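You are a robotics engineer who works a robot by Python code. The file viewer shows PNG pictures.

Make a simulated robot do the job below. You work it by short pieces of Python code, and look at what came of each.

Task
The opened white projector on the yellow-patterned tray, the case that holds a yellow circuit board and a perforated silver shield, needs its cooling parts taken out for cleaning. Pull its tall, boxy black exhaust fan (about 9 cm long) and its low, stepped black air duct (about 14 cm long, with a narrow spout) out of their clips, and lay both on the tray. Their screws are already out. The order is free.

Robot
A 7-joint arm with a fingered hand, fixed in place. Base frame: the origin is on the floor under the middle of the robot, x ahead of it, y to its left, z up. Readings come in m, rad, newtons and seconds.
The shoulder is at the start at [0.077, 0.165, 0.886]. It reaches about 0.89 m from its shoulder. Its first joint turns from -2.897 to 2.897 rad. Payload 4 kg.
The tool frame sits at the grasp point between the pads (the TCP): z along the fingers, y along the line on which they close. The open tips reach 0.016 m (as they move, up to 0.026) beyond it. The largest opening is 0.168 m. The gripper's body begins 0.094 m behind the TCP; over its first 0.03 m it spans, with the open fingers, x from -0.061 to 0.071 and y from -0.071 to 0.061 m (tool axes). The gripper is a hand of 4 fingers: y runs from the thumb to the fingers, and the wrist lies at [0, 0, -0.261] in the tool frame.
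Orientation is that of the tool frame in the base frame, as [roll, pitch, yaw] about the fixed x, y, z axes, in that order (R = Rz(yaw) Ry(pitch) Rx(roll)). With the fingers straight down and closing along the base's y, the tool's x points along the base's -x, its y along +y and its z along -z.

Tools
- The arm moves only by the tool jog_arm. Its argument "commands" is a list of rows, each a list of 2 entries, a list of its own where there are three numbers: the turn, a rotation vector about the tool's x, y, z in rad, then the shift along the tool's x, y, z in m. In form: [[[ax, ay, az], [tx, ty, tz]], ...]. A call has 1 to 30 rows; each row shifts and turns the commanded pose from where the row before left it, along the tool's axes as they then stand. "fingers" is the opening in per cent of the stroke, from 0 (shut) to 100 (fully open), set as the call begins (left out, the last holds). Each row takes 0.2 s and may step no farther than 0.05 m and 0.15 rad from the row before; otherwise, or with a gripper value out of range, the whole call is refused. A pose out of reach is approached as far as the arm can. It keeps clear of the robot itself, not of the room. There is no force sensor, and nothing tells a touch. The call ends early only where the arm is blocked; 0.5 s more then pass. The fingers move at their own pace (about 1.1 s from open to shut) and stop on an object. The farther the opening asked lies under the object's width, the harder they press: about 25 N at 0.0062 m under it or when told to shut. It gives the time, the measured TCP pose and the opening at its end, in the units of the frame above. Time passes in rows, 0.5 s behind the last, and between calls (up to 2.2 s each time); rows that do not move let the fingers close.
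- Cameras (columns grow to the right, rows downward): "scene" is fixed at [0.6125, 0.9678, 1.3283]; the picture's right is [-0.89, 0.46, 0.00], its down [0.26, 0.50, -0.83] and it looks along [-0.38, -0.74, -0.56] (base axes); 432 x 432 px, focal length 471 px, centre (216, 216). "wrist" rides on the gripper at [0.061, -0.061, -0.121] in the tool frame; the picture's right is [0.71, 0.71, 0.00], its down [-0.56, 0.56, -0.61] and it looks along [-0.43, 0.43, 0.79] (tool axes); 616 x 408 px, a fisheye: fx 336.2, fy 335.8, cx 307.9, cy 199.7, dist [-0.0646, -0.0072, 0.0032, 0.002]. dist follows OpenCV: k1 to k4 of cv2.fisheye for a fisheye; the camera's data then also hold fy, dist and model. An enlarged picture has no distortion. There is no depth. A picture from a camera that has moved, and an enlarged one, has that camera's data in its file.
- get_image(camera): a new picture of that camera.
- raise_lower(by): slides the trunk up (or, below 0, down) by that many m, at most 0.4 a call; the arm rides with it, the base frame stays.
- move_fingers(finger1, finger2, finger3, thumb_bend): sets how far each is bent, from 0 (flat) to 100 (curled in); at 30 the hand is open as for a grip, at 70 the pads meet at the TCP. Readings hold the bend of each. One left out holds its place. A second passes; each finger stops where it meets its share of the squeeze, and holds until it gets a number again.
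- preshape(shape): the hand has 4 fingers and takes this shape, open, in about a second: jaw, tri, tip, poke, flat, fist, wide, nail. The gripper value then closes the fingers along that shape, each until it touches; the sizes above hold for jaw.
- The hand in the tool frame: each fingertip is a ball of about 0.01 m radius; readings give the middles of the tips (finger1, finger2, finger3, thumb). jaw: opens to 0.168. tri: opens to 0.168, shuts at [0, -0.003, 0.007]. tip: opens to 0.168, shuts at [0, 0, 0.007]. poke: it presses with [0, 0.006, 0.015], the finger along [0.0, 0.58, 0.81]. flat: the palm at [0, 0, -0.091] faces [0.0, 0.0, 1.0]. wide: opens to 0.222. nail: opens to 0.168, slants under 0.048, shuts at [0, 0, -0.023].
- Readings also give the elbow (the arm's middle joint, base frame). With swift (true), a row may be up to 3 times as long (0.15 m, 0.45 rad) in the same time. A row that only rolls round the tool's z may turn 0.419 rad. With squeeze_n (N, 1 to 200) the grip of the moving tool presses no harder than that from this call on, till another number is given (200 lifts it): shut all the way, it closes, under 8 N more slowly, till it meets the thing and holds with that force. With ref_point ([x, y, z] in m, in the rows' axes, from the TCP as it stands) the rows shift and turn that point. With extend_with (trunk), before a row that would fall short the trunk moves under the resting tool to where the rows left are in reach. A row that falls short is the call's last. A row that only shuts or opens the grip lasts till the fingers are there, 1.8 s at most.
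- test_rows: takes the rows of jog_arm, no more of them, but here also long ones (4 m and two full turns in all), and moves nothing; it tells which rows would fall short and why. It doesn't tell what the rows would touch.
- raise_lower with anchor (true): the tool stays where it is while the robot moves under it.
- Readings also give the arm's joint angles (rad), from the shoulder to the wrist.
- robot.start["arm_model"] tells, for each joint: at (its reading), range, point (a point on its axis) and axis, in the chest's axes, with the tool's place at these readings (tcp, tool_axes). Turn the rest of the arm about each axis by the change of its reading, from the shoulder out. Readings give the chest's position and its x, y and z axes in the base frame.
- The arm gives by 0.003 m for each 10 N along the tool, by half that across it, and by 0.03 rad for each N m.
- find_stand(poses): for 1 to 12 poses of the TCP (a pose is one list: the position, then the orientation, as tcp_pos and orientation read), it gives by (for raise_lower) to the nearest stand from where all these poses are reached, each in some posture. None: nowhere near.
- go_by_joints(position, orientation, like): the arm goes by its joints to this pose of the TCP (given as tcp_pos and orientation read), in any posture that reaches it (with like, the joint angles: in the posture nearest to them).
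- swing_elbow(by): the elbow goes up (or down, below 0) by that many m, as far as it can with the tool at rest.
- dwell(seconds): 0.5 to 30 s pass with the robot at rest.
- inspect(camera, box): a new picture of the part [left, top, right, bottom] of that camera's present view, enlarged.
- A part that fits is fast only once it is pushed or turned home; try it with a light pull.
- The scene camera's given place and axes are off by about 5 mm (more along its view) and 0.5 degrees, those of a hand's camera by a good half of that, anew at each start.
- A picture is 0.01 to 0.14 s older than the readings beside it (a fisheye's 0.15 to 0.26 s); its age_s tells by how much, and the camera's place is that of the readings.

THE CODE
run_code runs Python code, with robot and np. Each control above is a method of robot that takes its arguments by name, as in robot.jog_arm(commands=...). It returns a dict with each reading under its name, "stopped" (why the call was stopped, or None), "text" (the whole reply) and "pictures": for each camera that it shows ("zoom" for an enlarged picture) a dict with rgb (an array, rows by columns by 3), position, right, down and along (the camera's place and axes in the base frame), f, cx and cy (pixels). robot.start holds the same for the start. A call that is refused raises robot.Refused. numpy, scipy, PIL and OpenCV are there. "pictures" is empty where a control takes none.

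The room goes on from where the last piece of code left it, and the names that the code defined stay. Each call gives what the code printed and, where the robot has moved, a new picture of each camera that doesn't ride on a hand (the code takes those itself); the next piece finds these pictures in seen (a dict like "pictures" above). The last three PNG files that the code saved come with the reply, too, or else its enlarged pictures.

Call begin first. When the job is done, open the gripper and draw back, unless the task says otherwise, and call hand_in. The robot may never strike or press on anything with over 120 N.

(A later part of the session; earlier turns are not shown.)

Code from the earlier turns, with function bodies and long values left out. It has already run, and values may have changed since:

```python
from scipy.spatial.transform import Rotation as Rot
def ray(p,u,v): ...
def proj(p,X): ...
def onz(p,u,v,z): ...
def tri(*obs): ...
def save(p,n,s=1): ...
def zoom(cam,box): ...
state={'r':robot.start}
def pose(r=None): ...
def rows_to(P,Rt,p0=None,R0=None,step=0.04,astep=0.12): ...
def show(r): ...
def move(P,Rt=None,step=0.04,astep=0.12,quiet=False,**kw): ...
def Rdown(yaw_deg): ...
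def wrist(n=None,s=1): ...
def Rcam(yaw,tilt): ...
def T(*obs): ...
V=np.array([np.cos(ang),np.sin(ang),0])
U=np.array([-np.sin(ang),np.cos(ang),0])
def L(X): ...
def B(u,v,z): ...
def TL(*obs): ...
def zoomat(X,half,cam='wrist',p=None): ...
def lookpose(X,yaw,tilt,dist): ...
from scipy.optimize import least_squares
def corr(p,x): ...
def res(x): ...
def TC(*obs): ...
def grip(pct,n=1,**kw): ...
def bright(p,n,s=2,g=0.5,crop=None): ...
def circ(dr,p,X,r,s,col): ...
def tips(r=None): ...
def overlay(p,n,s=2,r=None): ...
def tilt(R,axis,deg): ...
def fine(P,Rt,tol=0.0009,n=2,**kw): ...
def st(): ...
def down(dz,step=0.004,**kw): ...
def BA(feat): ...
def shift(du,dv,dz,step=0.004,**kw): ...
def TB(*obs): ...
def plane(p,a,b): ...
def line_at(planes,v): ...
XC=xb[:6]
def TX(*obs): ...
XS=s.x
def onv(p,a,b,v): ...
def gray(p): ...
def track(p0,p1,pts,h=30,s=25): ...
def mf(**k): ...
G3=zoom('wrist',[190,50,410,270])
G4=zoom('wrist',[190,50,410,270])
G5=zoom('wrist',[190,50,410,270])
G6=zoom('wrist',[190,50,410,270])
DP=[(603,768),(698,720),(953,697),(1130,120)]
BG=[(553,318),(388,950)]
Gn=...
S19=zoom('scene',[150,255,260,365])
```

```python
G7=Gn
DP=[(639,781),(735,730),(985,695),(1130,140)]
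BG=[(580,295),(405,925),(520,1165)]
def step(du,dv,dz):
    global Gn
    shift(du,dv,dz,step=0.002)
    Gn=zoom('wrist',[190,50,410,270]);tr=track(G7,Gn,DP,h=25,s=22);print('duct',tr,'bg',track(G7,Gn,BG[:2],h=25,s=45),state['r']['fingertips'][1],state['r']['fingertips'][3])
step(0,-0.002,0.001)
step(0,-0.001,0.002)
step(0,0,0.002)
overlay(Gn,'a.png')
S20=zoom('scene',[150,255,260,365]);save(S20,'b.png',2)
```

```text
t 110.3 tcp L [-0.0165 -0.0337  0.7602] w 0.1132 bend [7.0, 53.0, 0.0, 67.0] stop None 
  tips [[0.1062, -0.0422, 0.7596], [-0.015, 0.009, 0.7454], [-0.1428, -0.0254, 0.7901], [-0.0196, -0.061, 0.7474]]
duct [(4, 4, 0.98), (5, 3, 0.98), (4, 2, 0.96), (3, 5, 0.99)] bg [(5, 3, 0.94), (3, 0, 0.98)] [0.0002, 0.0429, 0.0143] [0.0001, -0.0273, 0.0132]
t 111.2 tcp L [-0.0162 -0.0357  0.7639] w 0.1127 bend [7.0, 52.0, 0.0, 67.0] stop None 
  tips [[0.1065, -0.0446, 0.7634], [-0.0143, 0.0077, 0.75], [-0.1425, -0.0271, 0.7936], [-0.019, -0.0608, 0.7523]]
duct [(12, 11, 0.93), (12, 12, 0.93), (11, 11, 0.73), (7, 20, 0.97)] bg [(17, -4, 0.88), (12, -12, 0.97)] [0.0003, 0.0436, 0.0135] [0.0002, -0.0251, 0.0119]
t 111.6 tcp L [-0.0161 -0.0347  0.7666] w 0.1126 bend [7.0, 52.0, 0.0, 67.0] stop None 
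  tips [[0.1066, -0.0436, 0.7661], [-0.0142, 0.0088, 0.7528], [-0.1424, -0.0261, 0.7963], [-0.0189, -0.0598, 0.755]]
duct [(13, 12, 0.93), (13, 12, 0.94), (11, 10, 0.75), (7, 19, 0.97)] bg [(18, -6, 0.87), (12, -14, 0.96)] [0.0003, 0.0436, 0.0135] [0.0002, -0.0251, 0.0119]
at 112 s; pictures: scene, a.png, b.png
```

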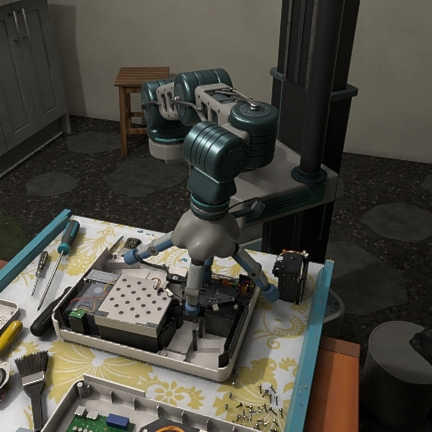

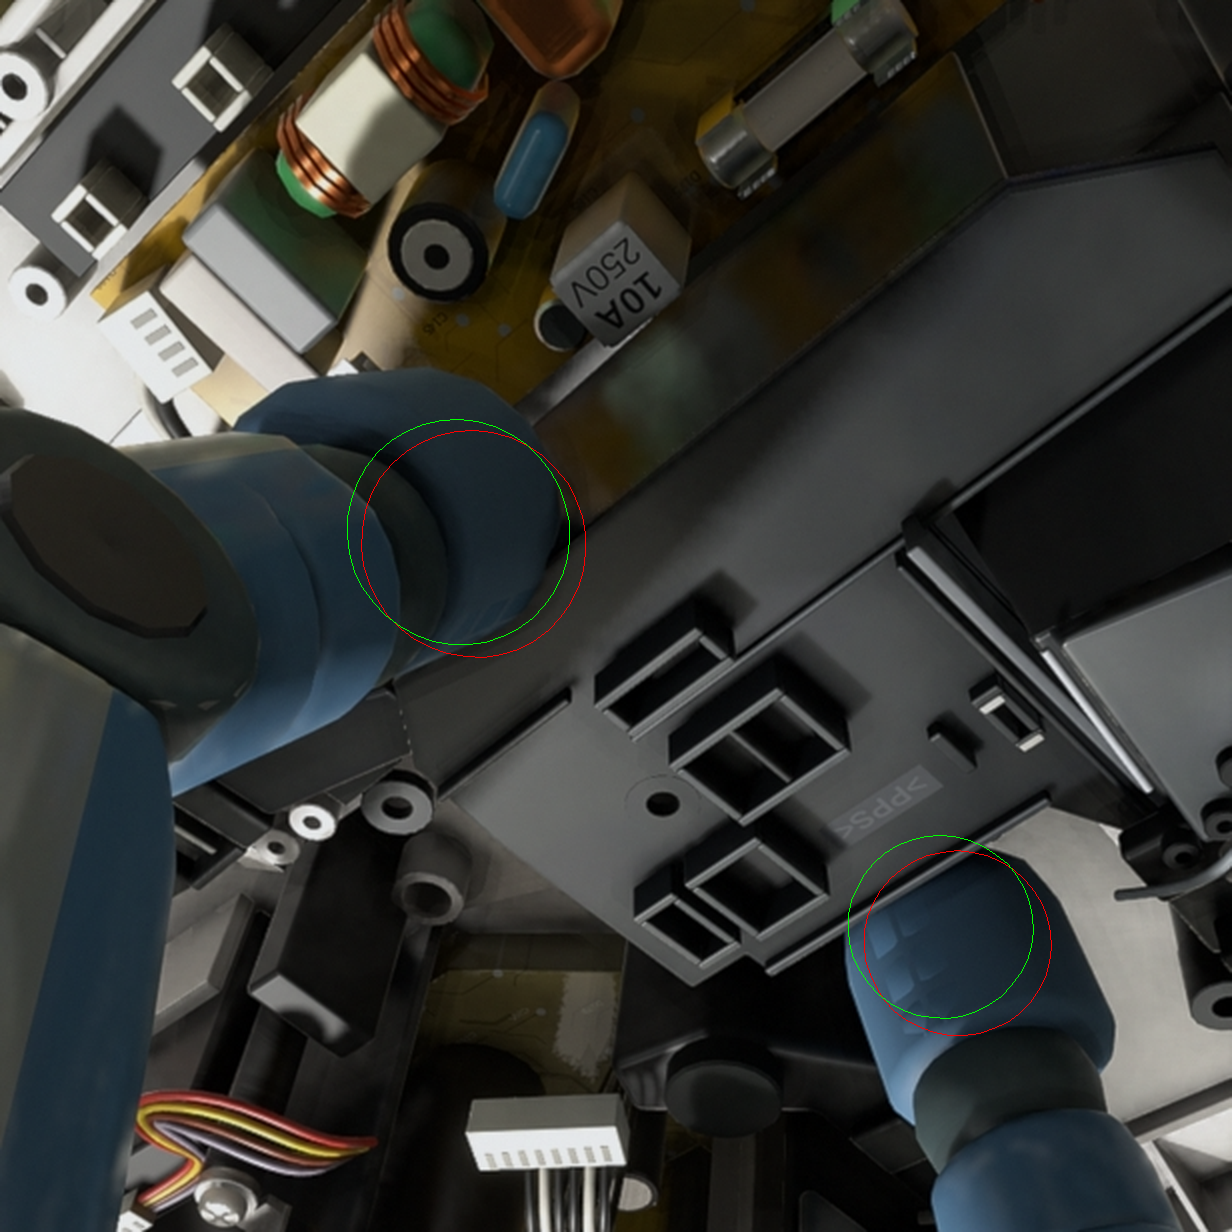

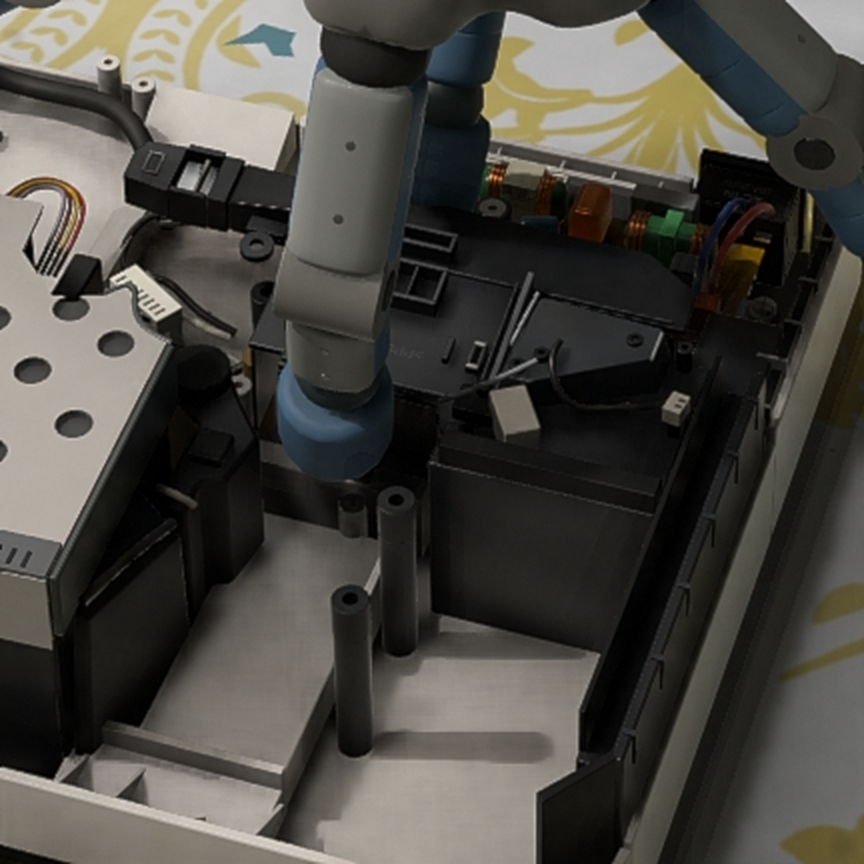

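```python
G7=Gn
DP=[(662,804),(760,755),(1007,715),(1005,180)]
BG=[(437,257),(430,900)]
step(-0.0005,-0.001,0.004)
step(-0.0005,-0.0005,0.004)
step(0,-0.0005,0.004)
step(0,0,0.004)
overlay(Gn,'a.png')
S20=zoom('scene',[150,245,260,355]);save(S20,'b.png',2)
```

```text
t 112.5 tcp L [-0.0174 -0.0359  0.77  ] w 0.1126 bend [7.0, 52.0, 0.0, 67.0] stop None 
  tips [[0.1053, -0.0448, 0.7695], [-0.0155, 0.0076, 0.7562], [-0.1437, -0.0273, 0.7997], [-0.0202, -0.061, 0.7584]]
duct [(0, 0, 0.98), (0, 1, 0.99), (0, 2, 0.92), (2, 3, 0.95)] bg [(7, -5, 0.96), (4, -7, 0.98)] [0.0003, 0.0436, 0.0135] [0.0002, -0.0251, 0.0119]
t 113.6 tcp L [-0.0159 -0.0364  0.7727] w 0.1126 bend [7.0, 52.0, 0.0, 67.0] stop None 
  tips [[0.1068, -0.0453, 0.7722], [-0.014, 0.0071, 0.7589], [-0.1422, -0.0278, 0.8024], [-0.0187, -0.0615, 0.7611]]
duct [(0, 1, 0.96), (0, 2, 0.98), (1, 3, 0.91), (3, 6, 0.88)] bg [(17, -19, 0.92), (29, -33, 0.6)] [0.0003, 0.0436, 0.0135] [0.0002, -0.0251, 0.0119]
t 114.4 tcp L [-0.0176 -0.0368  0.7781] w 0.1125 bend [7.0, 52.0, 0.0, 67.0] stop None 
  tips [[0.1051, -0.0457, 0.7776], [-0.0157, 0.0066, 0.7643], [-0.1439, -0.0282, 0.8078], [-0.0204, -0.0619, 0.7665]]
duct [(1, 0, 0.97), (0, 1, 0.98), (1, 2, 0.94), (2, 3, 0.86)] bg [(22, -20, 0.83), (29, -36, 0.57)] [0.0003, 0.0436, 0.0135] [0.0002, -0.0251, 0.0119]
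t 115.0 tcp L [-0.0175 -0.0384  0.7819] w 0.1125 bend [7.0, 52.0, 0.0, 67.0] stop None 
  tips [[0.1052, -0.0473, 0.7814], [-0.0156, 0.0051, 0.7681], [-0.1438, -0.0298, 0.8116], [-0.0203, -0.0634, 0.7703]]
duct [(1, 0, 0.98), (0, 1, 0.98), (1, 2, 0.94), (3, 6, 0.81)] bg [(28, -25, 0.76), (27, -33, 0.61)] [0.0003, 0.0436, 0.0135] [0.0002, -0.0251, 0.0119]
at 115 s; pictures: scene, a.png, b.png
```

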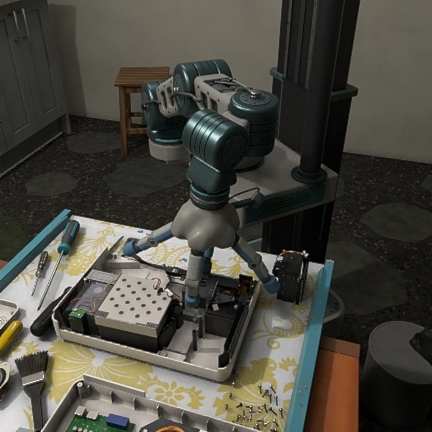

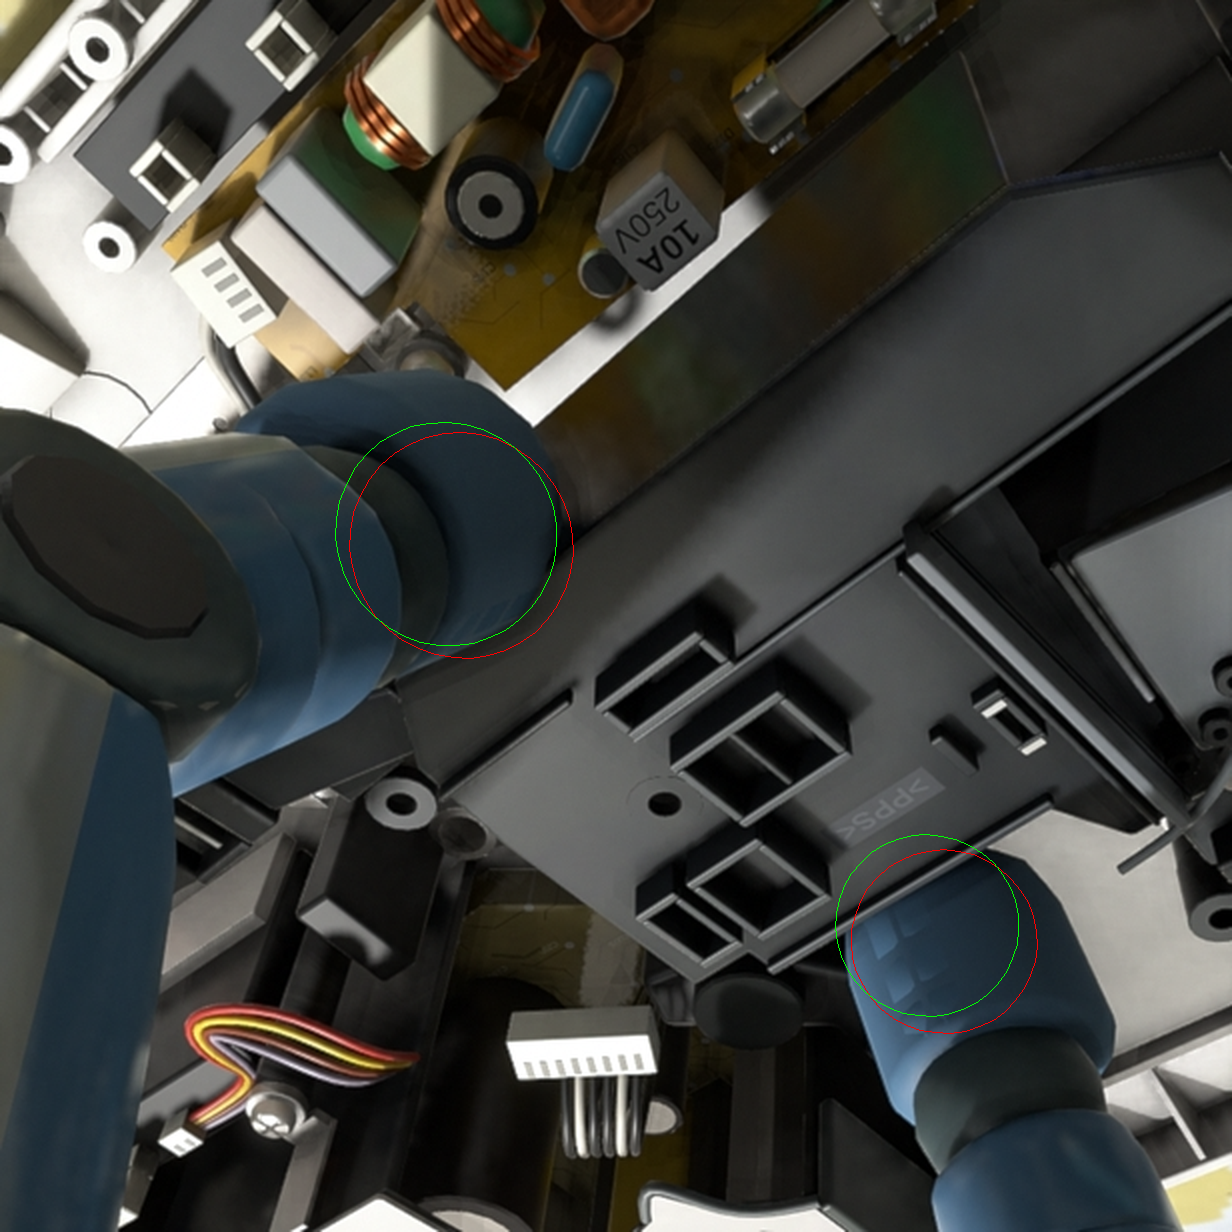

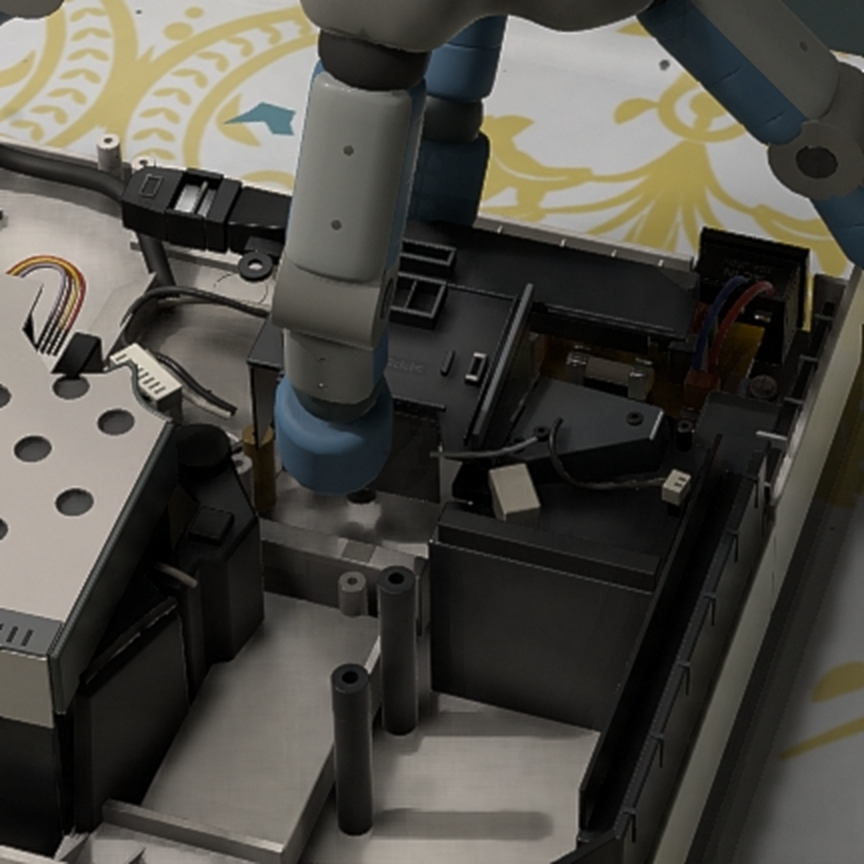

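```python
shift(0,-0.003,0.02,step=0.003)
shift(0,-0.003,0.035,step=0.005)
Gn=zoom('wrist',[190,50,410,270]);print(track(G7,Gn,DP,h=25,s=22))
W13=wrist('a.png',2)
S21=zoom('scene',[140,205,270,335]);bright(S21,'b.png',g=0.7)
print(state['r']['joint angles'])
```

```text
t 116.7 tcp L [-0.0181 -0.0396  0.8012] w 0.1125 bend [7.0, 52.0, 0.0, 67.0] stop None 
  tips [[0.1046, -0.0485, 0.8007], [-0.0162, 0.0039, 0.7874], [-0.1444, -0.031, 0.8309], [-0.0209, -0.0646, 0.7896]]
t 118.7 tcp L [-0.0176 -0.0426  0.8358] w 0.1122 bend [7.0, 52.0, 0.0, 67.0] stop None 
  tips [[0.1051, -0.0515, 0.8353], [-0.0157, 0.0008, 0.822], [-0.1439, -0.034, 0.8655], [-0.0204, -0.0677, 0.8242]]
[(1, 1, 0.98), (1, 1, 0.99), (1, 2, 0.94), (22, -1, 0.61)]
[0.07, -1.555, 0.74, 0.93, 1.192, 1.485, -0.565]
at 119 s; pictures: scene, a.png, b.png
```

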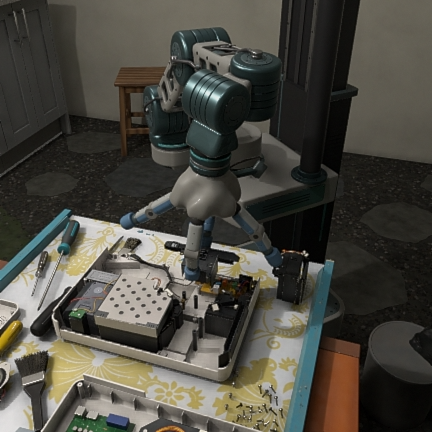

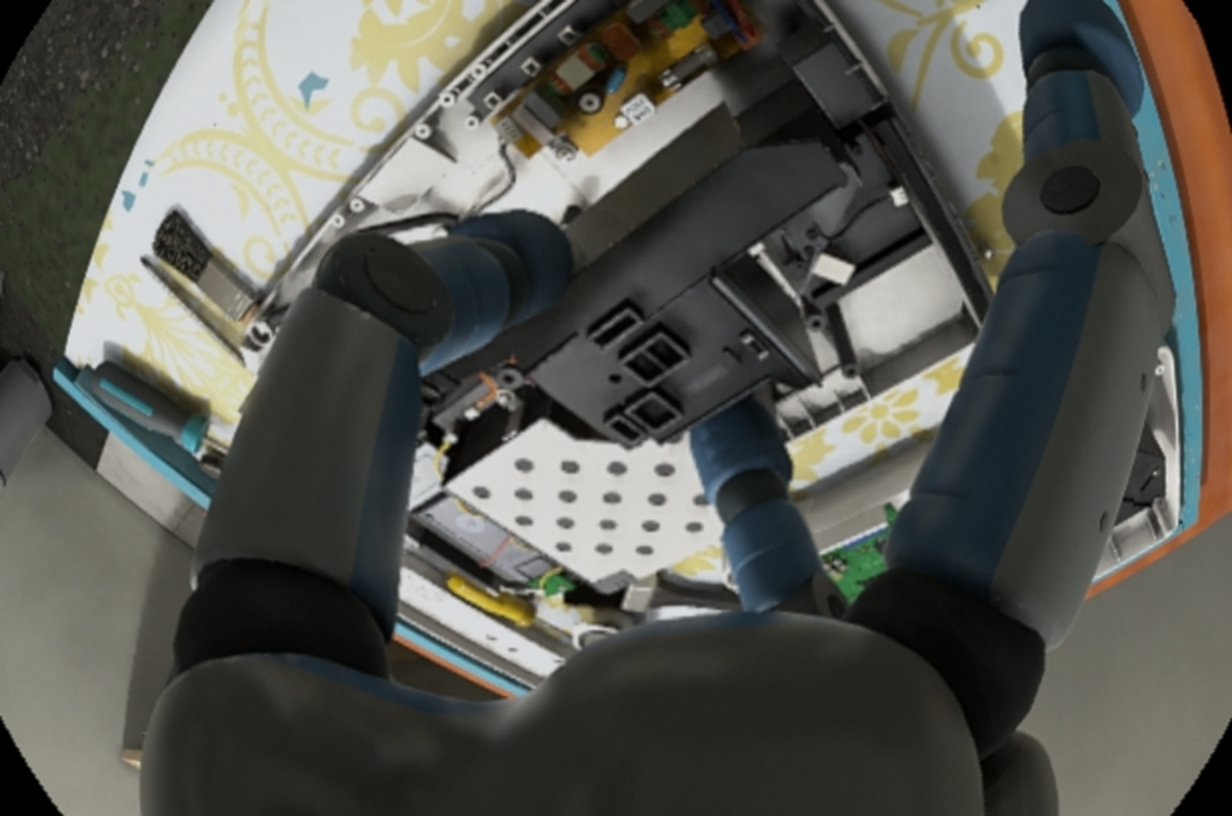

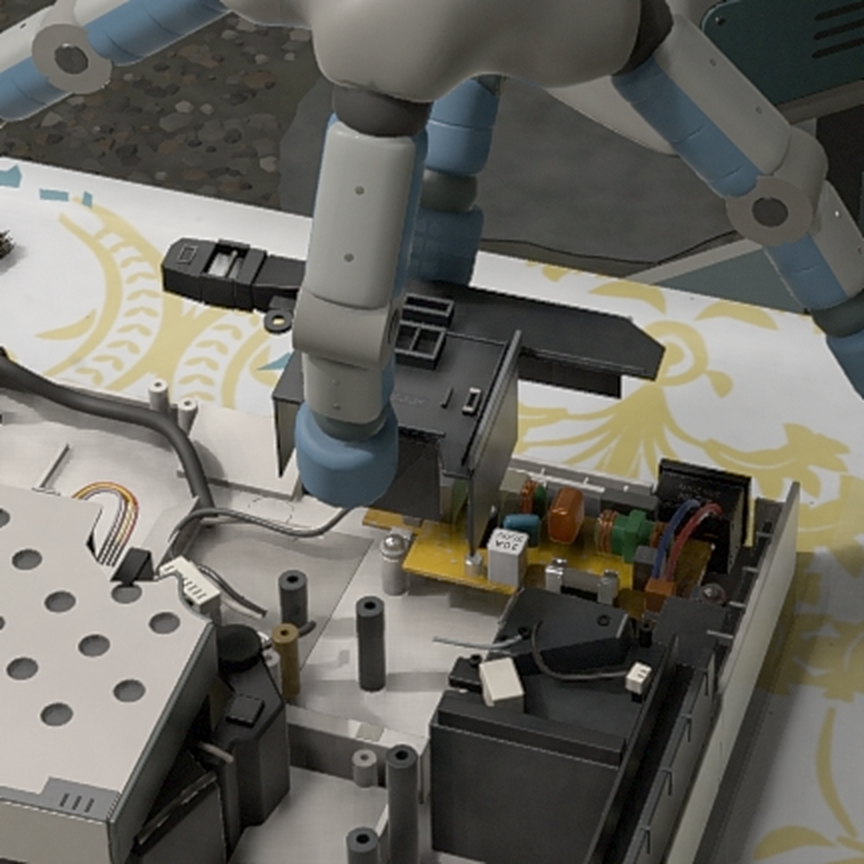

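```python
Gc=corr(Gn,XC);S21c=corr(S21,XS)
obs=[(Gc,664,804,[-0.0249,-0.0314,0.7428]),(Gc,1010,185,[0.0365,-0.0591,0.743]),(Gc,693,985,[-0.0414,-0.0086,0.7424]),(Gc,770,968,[-0.0328,-0.0055,0.7435]),(Gc,1052,803,[0.004,-0.0059,0.7443]),(Gc,402,804,[-0.0522,-0.0439,0.7325]),
(S21c,628,318,[0.0365,-0.0591,0.743]),(S21c,663,348,[0.0481,-0.0516,0.743]),(S21c,657,380,[0.048,-0.040,0.743]),(S21c,275,396,[-0.0414,-0.0086,0.7424]),(S21c,187,253,[-0.0828,-0.059,0.7346]),(S21c,278,320,[-0.0522,-0.0439,0.7325])]
c0=B(-0.017,-0.032,0.74)
def tf(x,X): return Rot.from_rotvec(x[3:]).apply(B(*X)-c0)+c0+x[:3]
s=least_squares(lambda x:np.concatenate([(proj(p,tf(x,X))-[a/2,b/2])*(0.3 if p is Gc else 1) for p,a,b,X in obs]),np.r_[0,0,0.08,0,0,0])
xd=s.x;print(L(c0+xd[:3]),'rot deg about U,V,z',np.degrees([xd[3:]@U,xd[3:]@V,xd[5]]),np.abs(s.fun).max())
for n,p,a,b,uv in [('FL',S21c,280,473,(-0.0414,-0.0086)),('tip',S21c,472,560,(0.0125,0.004)),('BR',Gc,965,58,(0.0365,-0.0591)),('BR',S21c,620,397,(0.0365,-0.0591)),('front',S21c,438,518,(0.004,-0.0059)),('spout',S21c,163,288,(-0.088,-0.054))]:
    q=least_squares(lambda z:proj(p,tf(xd,[uv[0],uv[1],z[0]]))-[a/2,b/2],[0.72]);print(n,q.x.round(4),q.fun.round(1),L(tf(xd,[uv[0],uv[1],q.x[0]])))
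W13c=corr(W13,XC)
print('post b now',L(onz(W13c,447/2,98/2,0.7274)),'brush',L(onz(W13c,175/2,210/2,0.705)),L(onz(W13c,255/2,295/2,0.705)))
```

```text
[-0.0171 -0.0334  0.8238] rot deg about U,V,z [ 4.60696151 -2.04224047  1.91379767] 1.6578634526584892
FL [0.7142] [-2.1  0.1] [-0.0417 -0.0113  0.7971]
tip [0.7122] [-2.7 -0. ] [ 0.0125 -0.0008  0.7922]
BR [0.7166] [ 0.4 -0.2] [ 0.0346 -0.0641  0.8008]
BR [0.7148] [1.5 0.1] [ 0.0345 -0.0643  0.799 ]
front [0.7144] [3.5 0. ] [ 0.0038 -0.0102  0.7955]
spout [0.725] [ 0.1 -0. ] [-0.0893 -0.0541  0.813 ]
post b now [-0.0475 -0.11    0.7274] brush [-0.2045 -0.1873  0.705 ] [-0.2118 -0.12    0.705 ]
at 119 s; pictures: none, as the robot has not moved
```

```python
p0,R0=pose()
Rfix=Rot.from_rotvec(xd[3:]).inv()
RP=Rfix*R0
off=Rfix.apply(p0-(c0+xd[:3]));print(off@U,off@V,off[2])
def tcp_for(u,v,z): return B(u,v,z)+off
P1=tcp_for(-0.065,-0.08,0.824);P2=tcp_for(-0.065,-0.174,0.824);P3=tcp_for(-0.065,-0.174,0.725)
rows=rows_to(P1,RP)+rows_to(P2,RP,P1,RP)+rows_to(P3,RP,P2,RP)
t=robot.test_rows(commands=rows);print(t['text'])
```

```text
-0.0005763584397278521 -0.010153685595461282 0.011222576571246519
every row is in reach
fingertips at the last pose, as now bent (base frame): [[0.196, 0.355, 0.741], [0.318, 0.305, 0.727], [0.379, 0.185, 0.763], [0.271, 0.254, 0.724]]
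at 119 s; pictures: scene
```

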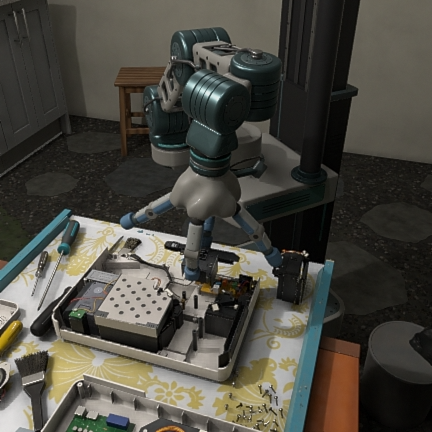

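```python
move(P1,RP,step=0.008,astep=0.015,quiet=True);st()
move(P2,RP,step=0.01,quiet=True);st();print(state['r']['joint angles'])
Gn=zoom('wrist',[190,50,410,270]);print(track(G7,Gn,DP,h=25,s=22))
move(tcp_for(-0.065,-0.174,0.775),RP,step=0.007,quiet=True);st();print(state['r']['joint angles'])
move(tcp_for(-0.065,-0.174,0.748),RP,step=0.005,quiet=True);st();print(state['r']['joint angles'])
W14=wrist('a.png',2)
S22=zoom('scene',[120,180,270,330]);bright(S22,'b.png',g=0.8)
```

```text
t 121.0 tcp L [-0.0641 -0.0915  0.8353] w 0.1122 bend [7.0, 52.0, 0.0, 67.0] stop None 
  tips [[0.0587, -0.0965, 0.8388], [-0.0632, -0.0471, 0.8249], [-0.1916, -0.0892, 0.8608], [-0.0657, -0.1157, 0.8217]]
t 124.9 tcp L [-0.0661 -0.1838  0.835 ] w 0.1119 bend [7.0, 52.0, 0.0, 67.0] stop None 
  tips [[0.0568, -0.1887, 0.8383], [-0.0652, -0.1394, 0.8247], [-0.1935, -0.1817, 0.8607], [-0.0676, -0.208, 0.8214]]
[0.468, -1.936, 0.157, 1.838, 0.236, 1.121, 0.428]
[(3, 2, 0.96), (2, 2, 0.97), (3, 1, 0.9), (-22, 22, 0.61)]
t 126.8 tcp L [-0.0664 -0.1853  0.7867] w 0.1117 bend [7.0, 52.0, 0.0, 67.0] stop None 
  tips [[0.0564, -0.1902, 0.7902], [-0.0655, -0.1408, 0.7766], [-0.1939, -0.1833, 0.8122], [-0.068, -0.2094, 0.7729]]
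[0.51, -1.963, 0.223, 1.904, 0.188, 0.983, 0.469]
t 128.5 tcp L [-0.0651 -0.182   0.7576] w 0.1117 bend [7.0, 52.0, 0.0, 67.0] stop None 
  tips [[0.0578, -0.187, 0.7611], [-0.0642, -0.1375, 0.7475], [-0.1926, -0.18, 0.7831], [-0.0666, -0.2061, 0.7438]]
[0.511, -1.962, 0.281, 1.936, 0.168, 0.897, 0.492]
at 128 s; pictures: scene, a.png, b.png
```

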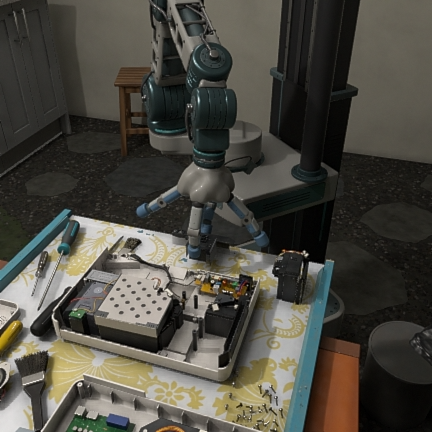

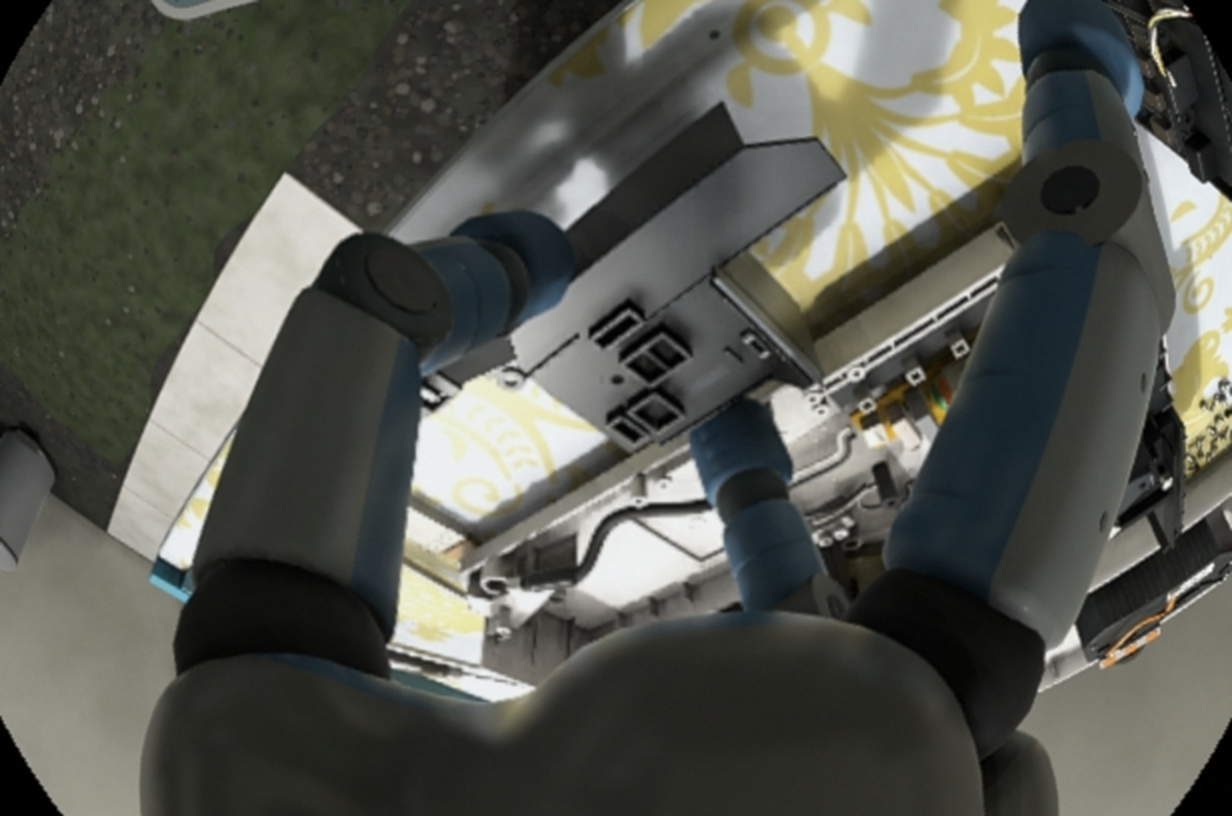

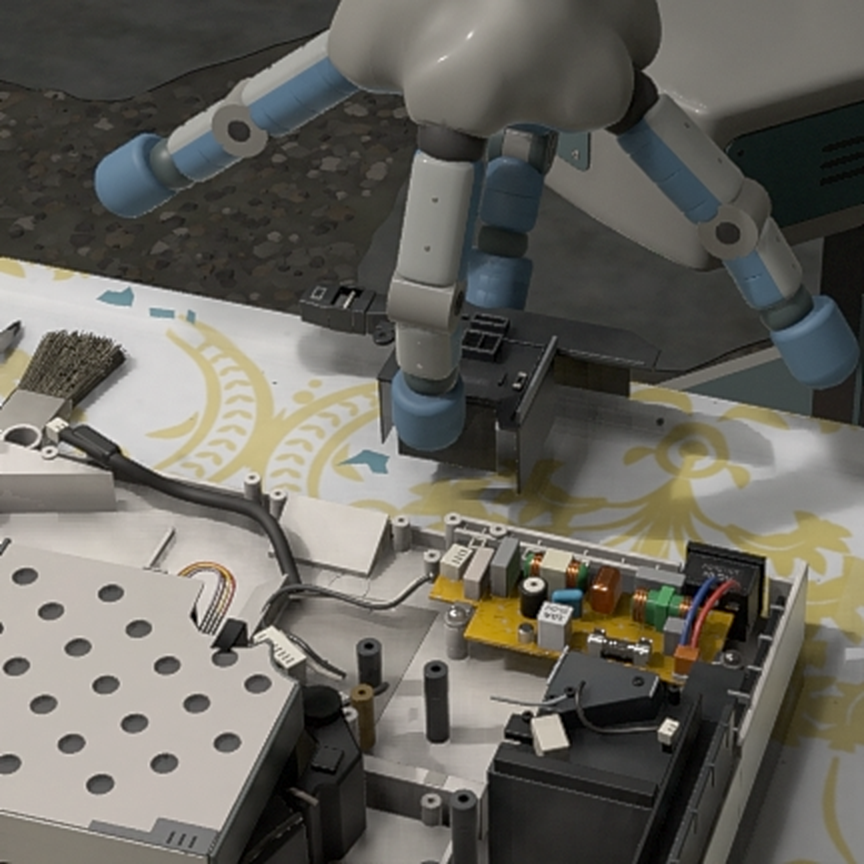

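```python
shift(0,0.001,-0.012,step=0.003)
H0=zoom('wrist',[190,20,410,240]);Hp=H0
save(H0,'a.png',2)
DP2=[(662,960),(760,910),(1007,870)]
for i in range(7):
    shift(0,0,-0.0015)
    Hn=zoom('wrist',[190,20,410,240]);tr=track(H0,Hn,DP2,h=25,s=20);bg=track(Hp,Hn,[(1080,110),(950,110)],h=35,s=14);Hp=Hn
    print('duct',tr,'bg',bg)
    if max(abs(t[0])+abs(t[1]) for t in tr)>=3 or abs(bg[0][0])+abs(bg[0][1])<=1: break
S23=zoom('scene',[165,215,245,295]);bright(S23,'b.png',g=0.8)
```

```text
t 129.9 tcp L [-0.066  -0.1824  0.7466] w 0.1117 bend [7.0, 52.0, 0.0, 67.0] stop None 
  tips [[0.0569, -0.1873, 0.7501], [-0.0651, -0.1379, 0.7365], [-0.1935, -0.1804, 0.7721], [-0.0675, -0.2065, 0.7328]]
t 130.3 tcp L [-0.066  -0.1823  0.7462] w 0.1116 bend [7.0, 52.0, 0.0, 67.0] stop None 
  tips [[0.0568, -0.1873, 0.7497], [-0.0651, -0.1378, 0.7361], [-0.1935, -0.1803, 0.7717], [-0.0676, -0.2064, 0.7324]]
duct [(0, 0, 1.0), (0, 0, 1.0), (0, 0, 1.0)] bg [(1, 1, 1.0), (0, 1, 1.0)]
t 130.8 tcp L [-0.0644 -0.1798  0.7449] w 0.1116 bend [7.0, 52.0, 0.0, 67.0] stop None 
  tips [[0.0584, -0.1848, 0.7484], [-0.0635, -0.1353, 0.7348], [-0.1919, -0.1778, 0.7704], [-0.0659, -0.2039, 0.7311]]
duct [(0, 0, 1.0), (0, 0, 1.0), (0, 0, 1.0)] bg [(2, 2, 1.0), (1, 1, 0.99)]
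t 131.3 tcp L [-0.064  -0.1814  0.7427] w 0.1116 bend [7.0, 52.0, 0.0, 67.0] stop None 
  tips [[0.0589, -0.1864, 0.7462], [-0.0631, -0.1369, 0.7327], [-0.1915, -0.1794, 0.7681], [-0.0655, -0.2054, 0.7289]]
duct [(0, 0, 1.0), (0, 0, 1.0), (0, 0, 1.0)] bg [(5, 9, 0.98), (-6, 14, 0.95)]
t 131.8 tcp L [-0.0645 -0.1812  0.7427] w 0.1116 bend [7.0, 52.0, 0.0, 67.0] stop None 
  tips [[0.0584, -0.1861, 0.7462], [-0.0636, -0.1367, 0.7327], [-0.192, -0.1792, 0.7681], [-0.066, -0.2052, 0.7289]]
duct [(0, 0, 1.0), (0, 0, 1.0), (0, 0, 1.0)] bg [(1, 2, 1.0), (4, 3, 0.99)]
t 132.5 tcp L [-0.0659 -0.1812  0.7401] w 0.1116 bend [7.0, 52.0, 0.0, 67.0] stop None 
  tips [[0.057, -0.1861, 0.7436], [-0.065, -0.1367, 0.73], [-0.1934, -0.1792, 0.7656], [-0.0674, -0.2053, 0.7263]]
duct [(0, 0, 1.0), (0, 0, 1.0), (0, 0, 0.99)] bg [(6, 12, 0.97), (7, 2, 0.95)]
t 133.0 tcp L [-0.0651 -0.1809  0.7398] w 0.1116 bend [7.0, 52.0, 0.0, 67.0] stop None 
  tips [[0.0578, -0.1858, 0.7433], [-0.0642, -0.1364, 0.7297], [-0.1926, -0.1789, 0.7653], [-0.0666, -0.205, 0.726]]
duct [(0, 0, 1.0), (0, 0, 1.0), (0, 0, 0.99)] bg [(1, 2, 1.0), (0, 2, 1.0)]
t 133.6 tcp L [-0.0661 -0.1811  0.7396] w 0.1115 bend [7.0, 52.0, 0.0, 67.0] stop None 
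  tips [[0.0568, -0.186, 0.7429], [-0.0652, -0.1366, 0.7295], [-0.1935, -0.179, 0.7653], [-0.0686, -0.2043, 0.7267]]
duct [(2, 2, 0.99), (2, 2, 0.98), (2, 1, 0.97)] bg [(4, 7, 0.99), (4, 5, 1.0)]
at 134 s; pictures: scene, a.png, b.png
```

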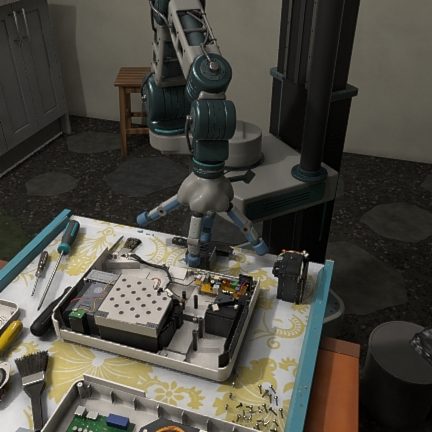

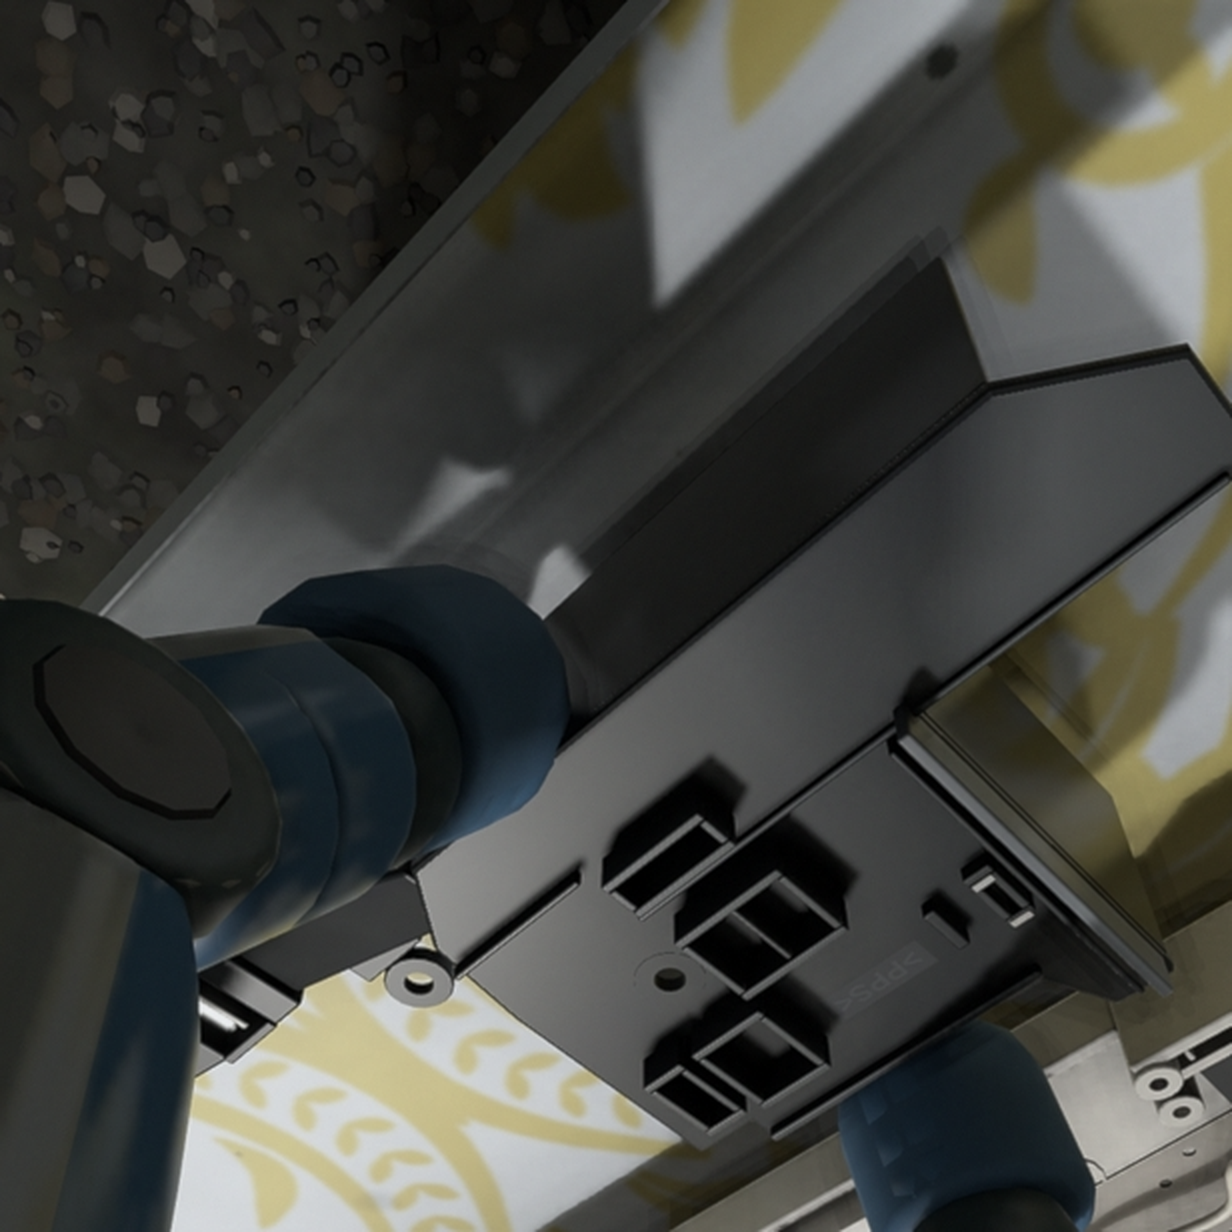

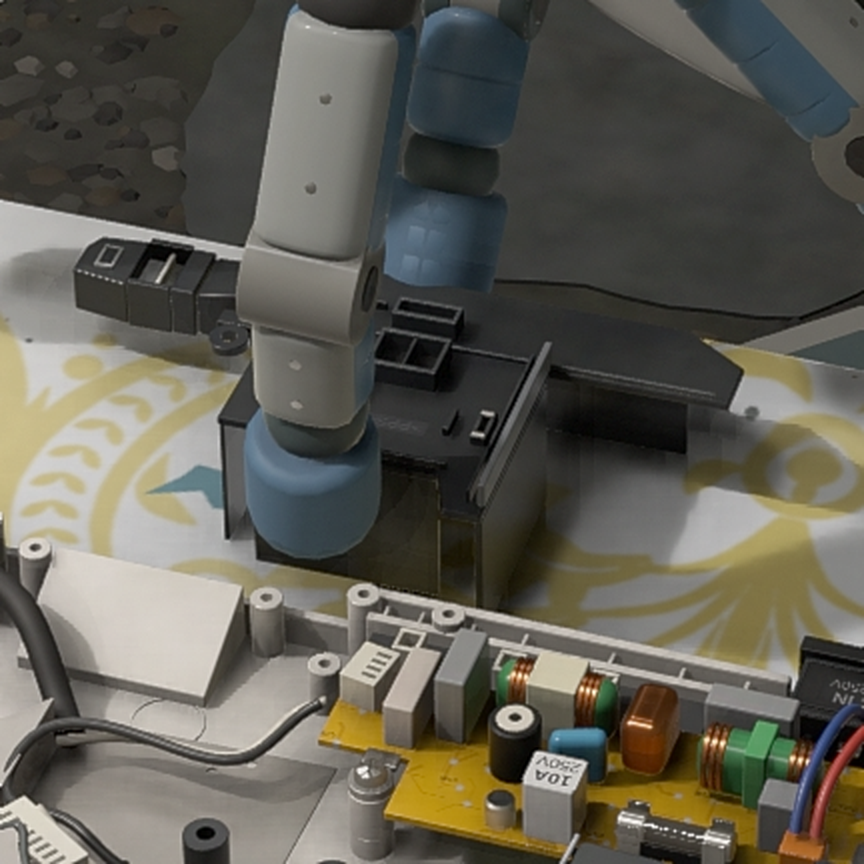

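```python
mf(finger2=50,thumb_bend=55)
Hn=zoom('wrist',[190,20,410,240]);print(track(H0,Hn,DP2,h=25,s=40));overlay(Hn,'a.png')
S24=zoom('scene',[165,215,245,295]);bright(S24,'b.png',g=0.8)
```

```text
t 134.8 tcp L [-0.0672 -0.1833  0.7364] w 0.1191 bend [2.0, 48.0, 0.0, 55.0] stop None 
  tips [[0.059, -0.1875, 0.7418], [-0.0665, -0.1268, 0.7312], [-0.1946, -0.1812, 0.762], [-0.07, -0.2235, 0.727]]
  tool [[0.1255, 0.0006, -0.0146], [-0.0006, 0.056, 0.0093], [-0.129, -0.0005, -0.0163], [-0.0009, -0.0408, 0.0066]]
[(5, 8, 0.98), (5, 7, 0.99), (7, 7, 0.95)]
at 135 s; pictures: scene, a.png, b.png
```

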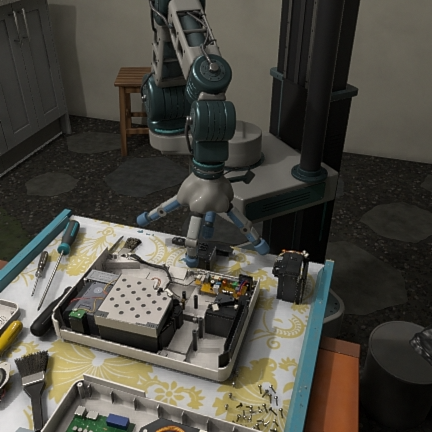

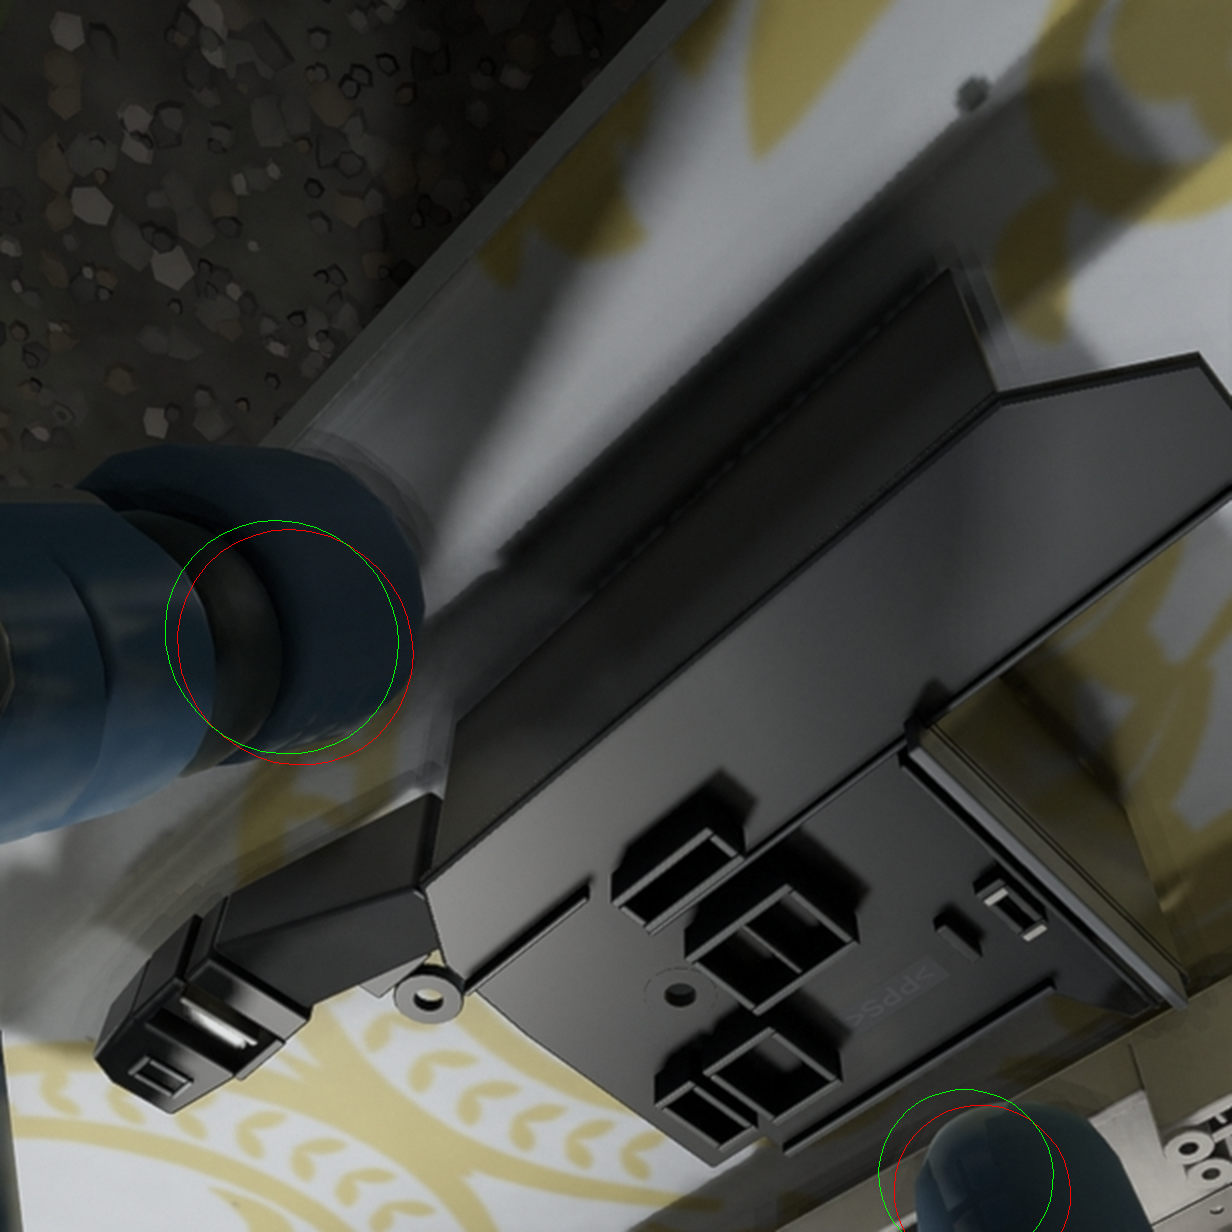

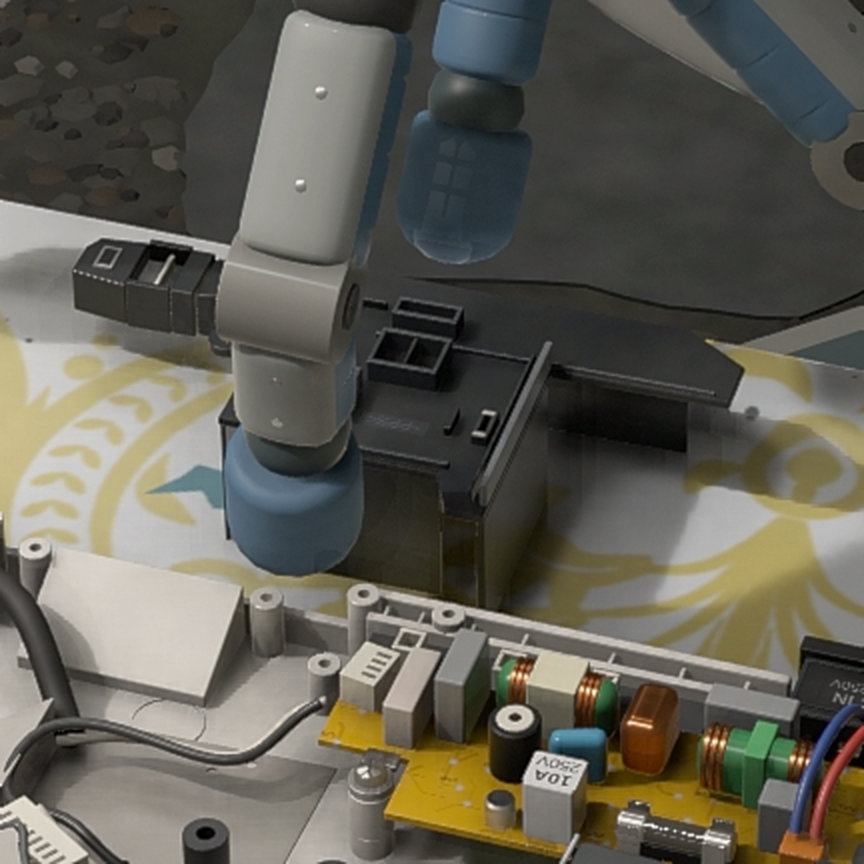

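```python
shift(0,0,0.03,step=0.006)
shift(0,0,0.12,step=0.025)
r=robot.preshape(shape='jaw');state['r']=r
grip(100)
Pv,Rv=lookpose(B(0.02,-0.10,0.71),0,15,0.40)
print(Pv,robot.test_rows(commands=rows_to(Pv,Rv))['text'])
move(Pv,Rv,step=0.03)
W15=wrist('a.png',2)
S25=zoom('scene',[0,160,340,432]);save(S25,'b.png',2)
```

```text
t 136.1 tcp L [-0.0651 -0.1825  0.7678] w 0.1191 bend [2.0, 50.0, 0.0, 55.0] stop None 
  tips [[0.0611, -0.1866, 0.7735], [-0.0637, -0.1302, 0.7657], [-0.1926, -0.1805, 0.7931], [-0.0673, -0.2233, 0.7588]]
t 137.6 tcp L [-0.0682 -0.1822  0.8885] w 0.1191 bend [2.0, 50.0, 0.0, 55.0] stop None 
  tips [[0.058, -0.1866, 0.894], [-0.0667, -0.1299, 0.8864], [-0.1957, -0.18, 0.914], [-0.0705, -0.223, 0.8796]]
grip 100 w 0.1677 [30.0, 30.0, 30.0, 30.0] [[0.0945, 0.0, 0.0062], [0.0003, 0.0931, 0.0066], [-0.093, -0.0002, 0.0075], [-0.0002, -0.0932, 0.0064]]
[0.21193562 0.3192319  0.93894367] every row is in reach
fingertips at the last pose, as now bent (base frame): [[0.117, 0.323, 0.949], [0.207, 0.412, 0.915], [0.3, 0.319, 0.915], [0.21, 0.229, 0.949]]
t 144.8 pos [0.2097, 0.3215, 0.9374] ori [-2.955, -0.182, 3.121] w 0.1677 bend [30.0, 30.0, 30.0, 30.0] stopped None
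at 145 s; pictures: scene, a.png, b.png
```

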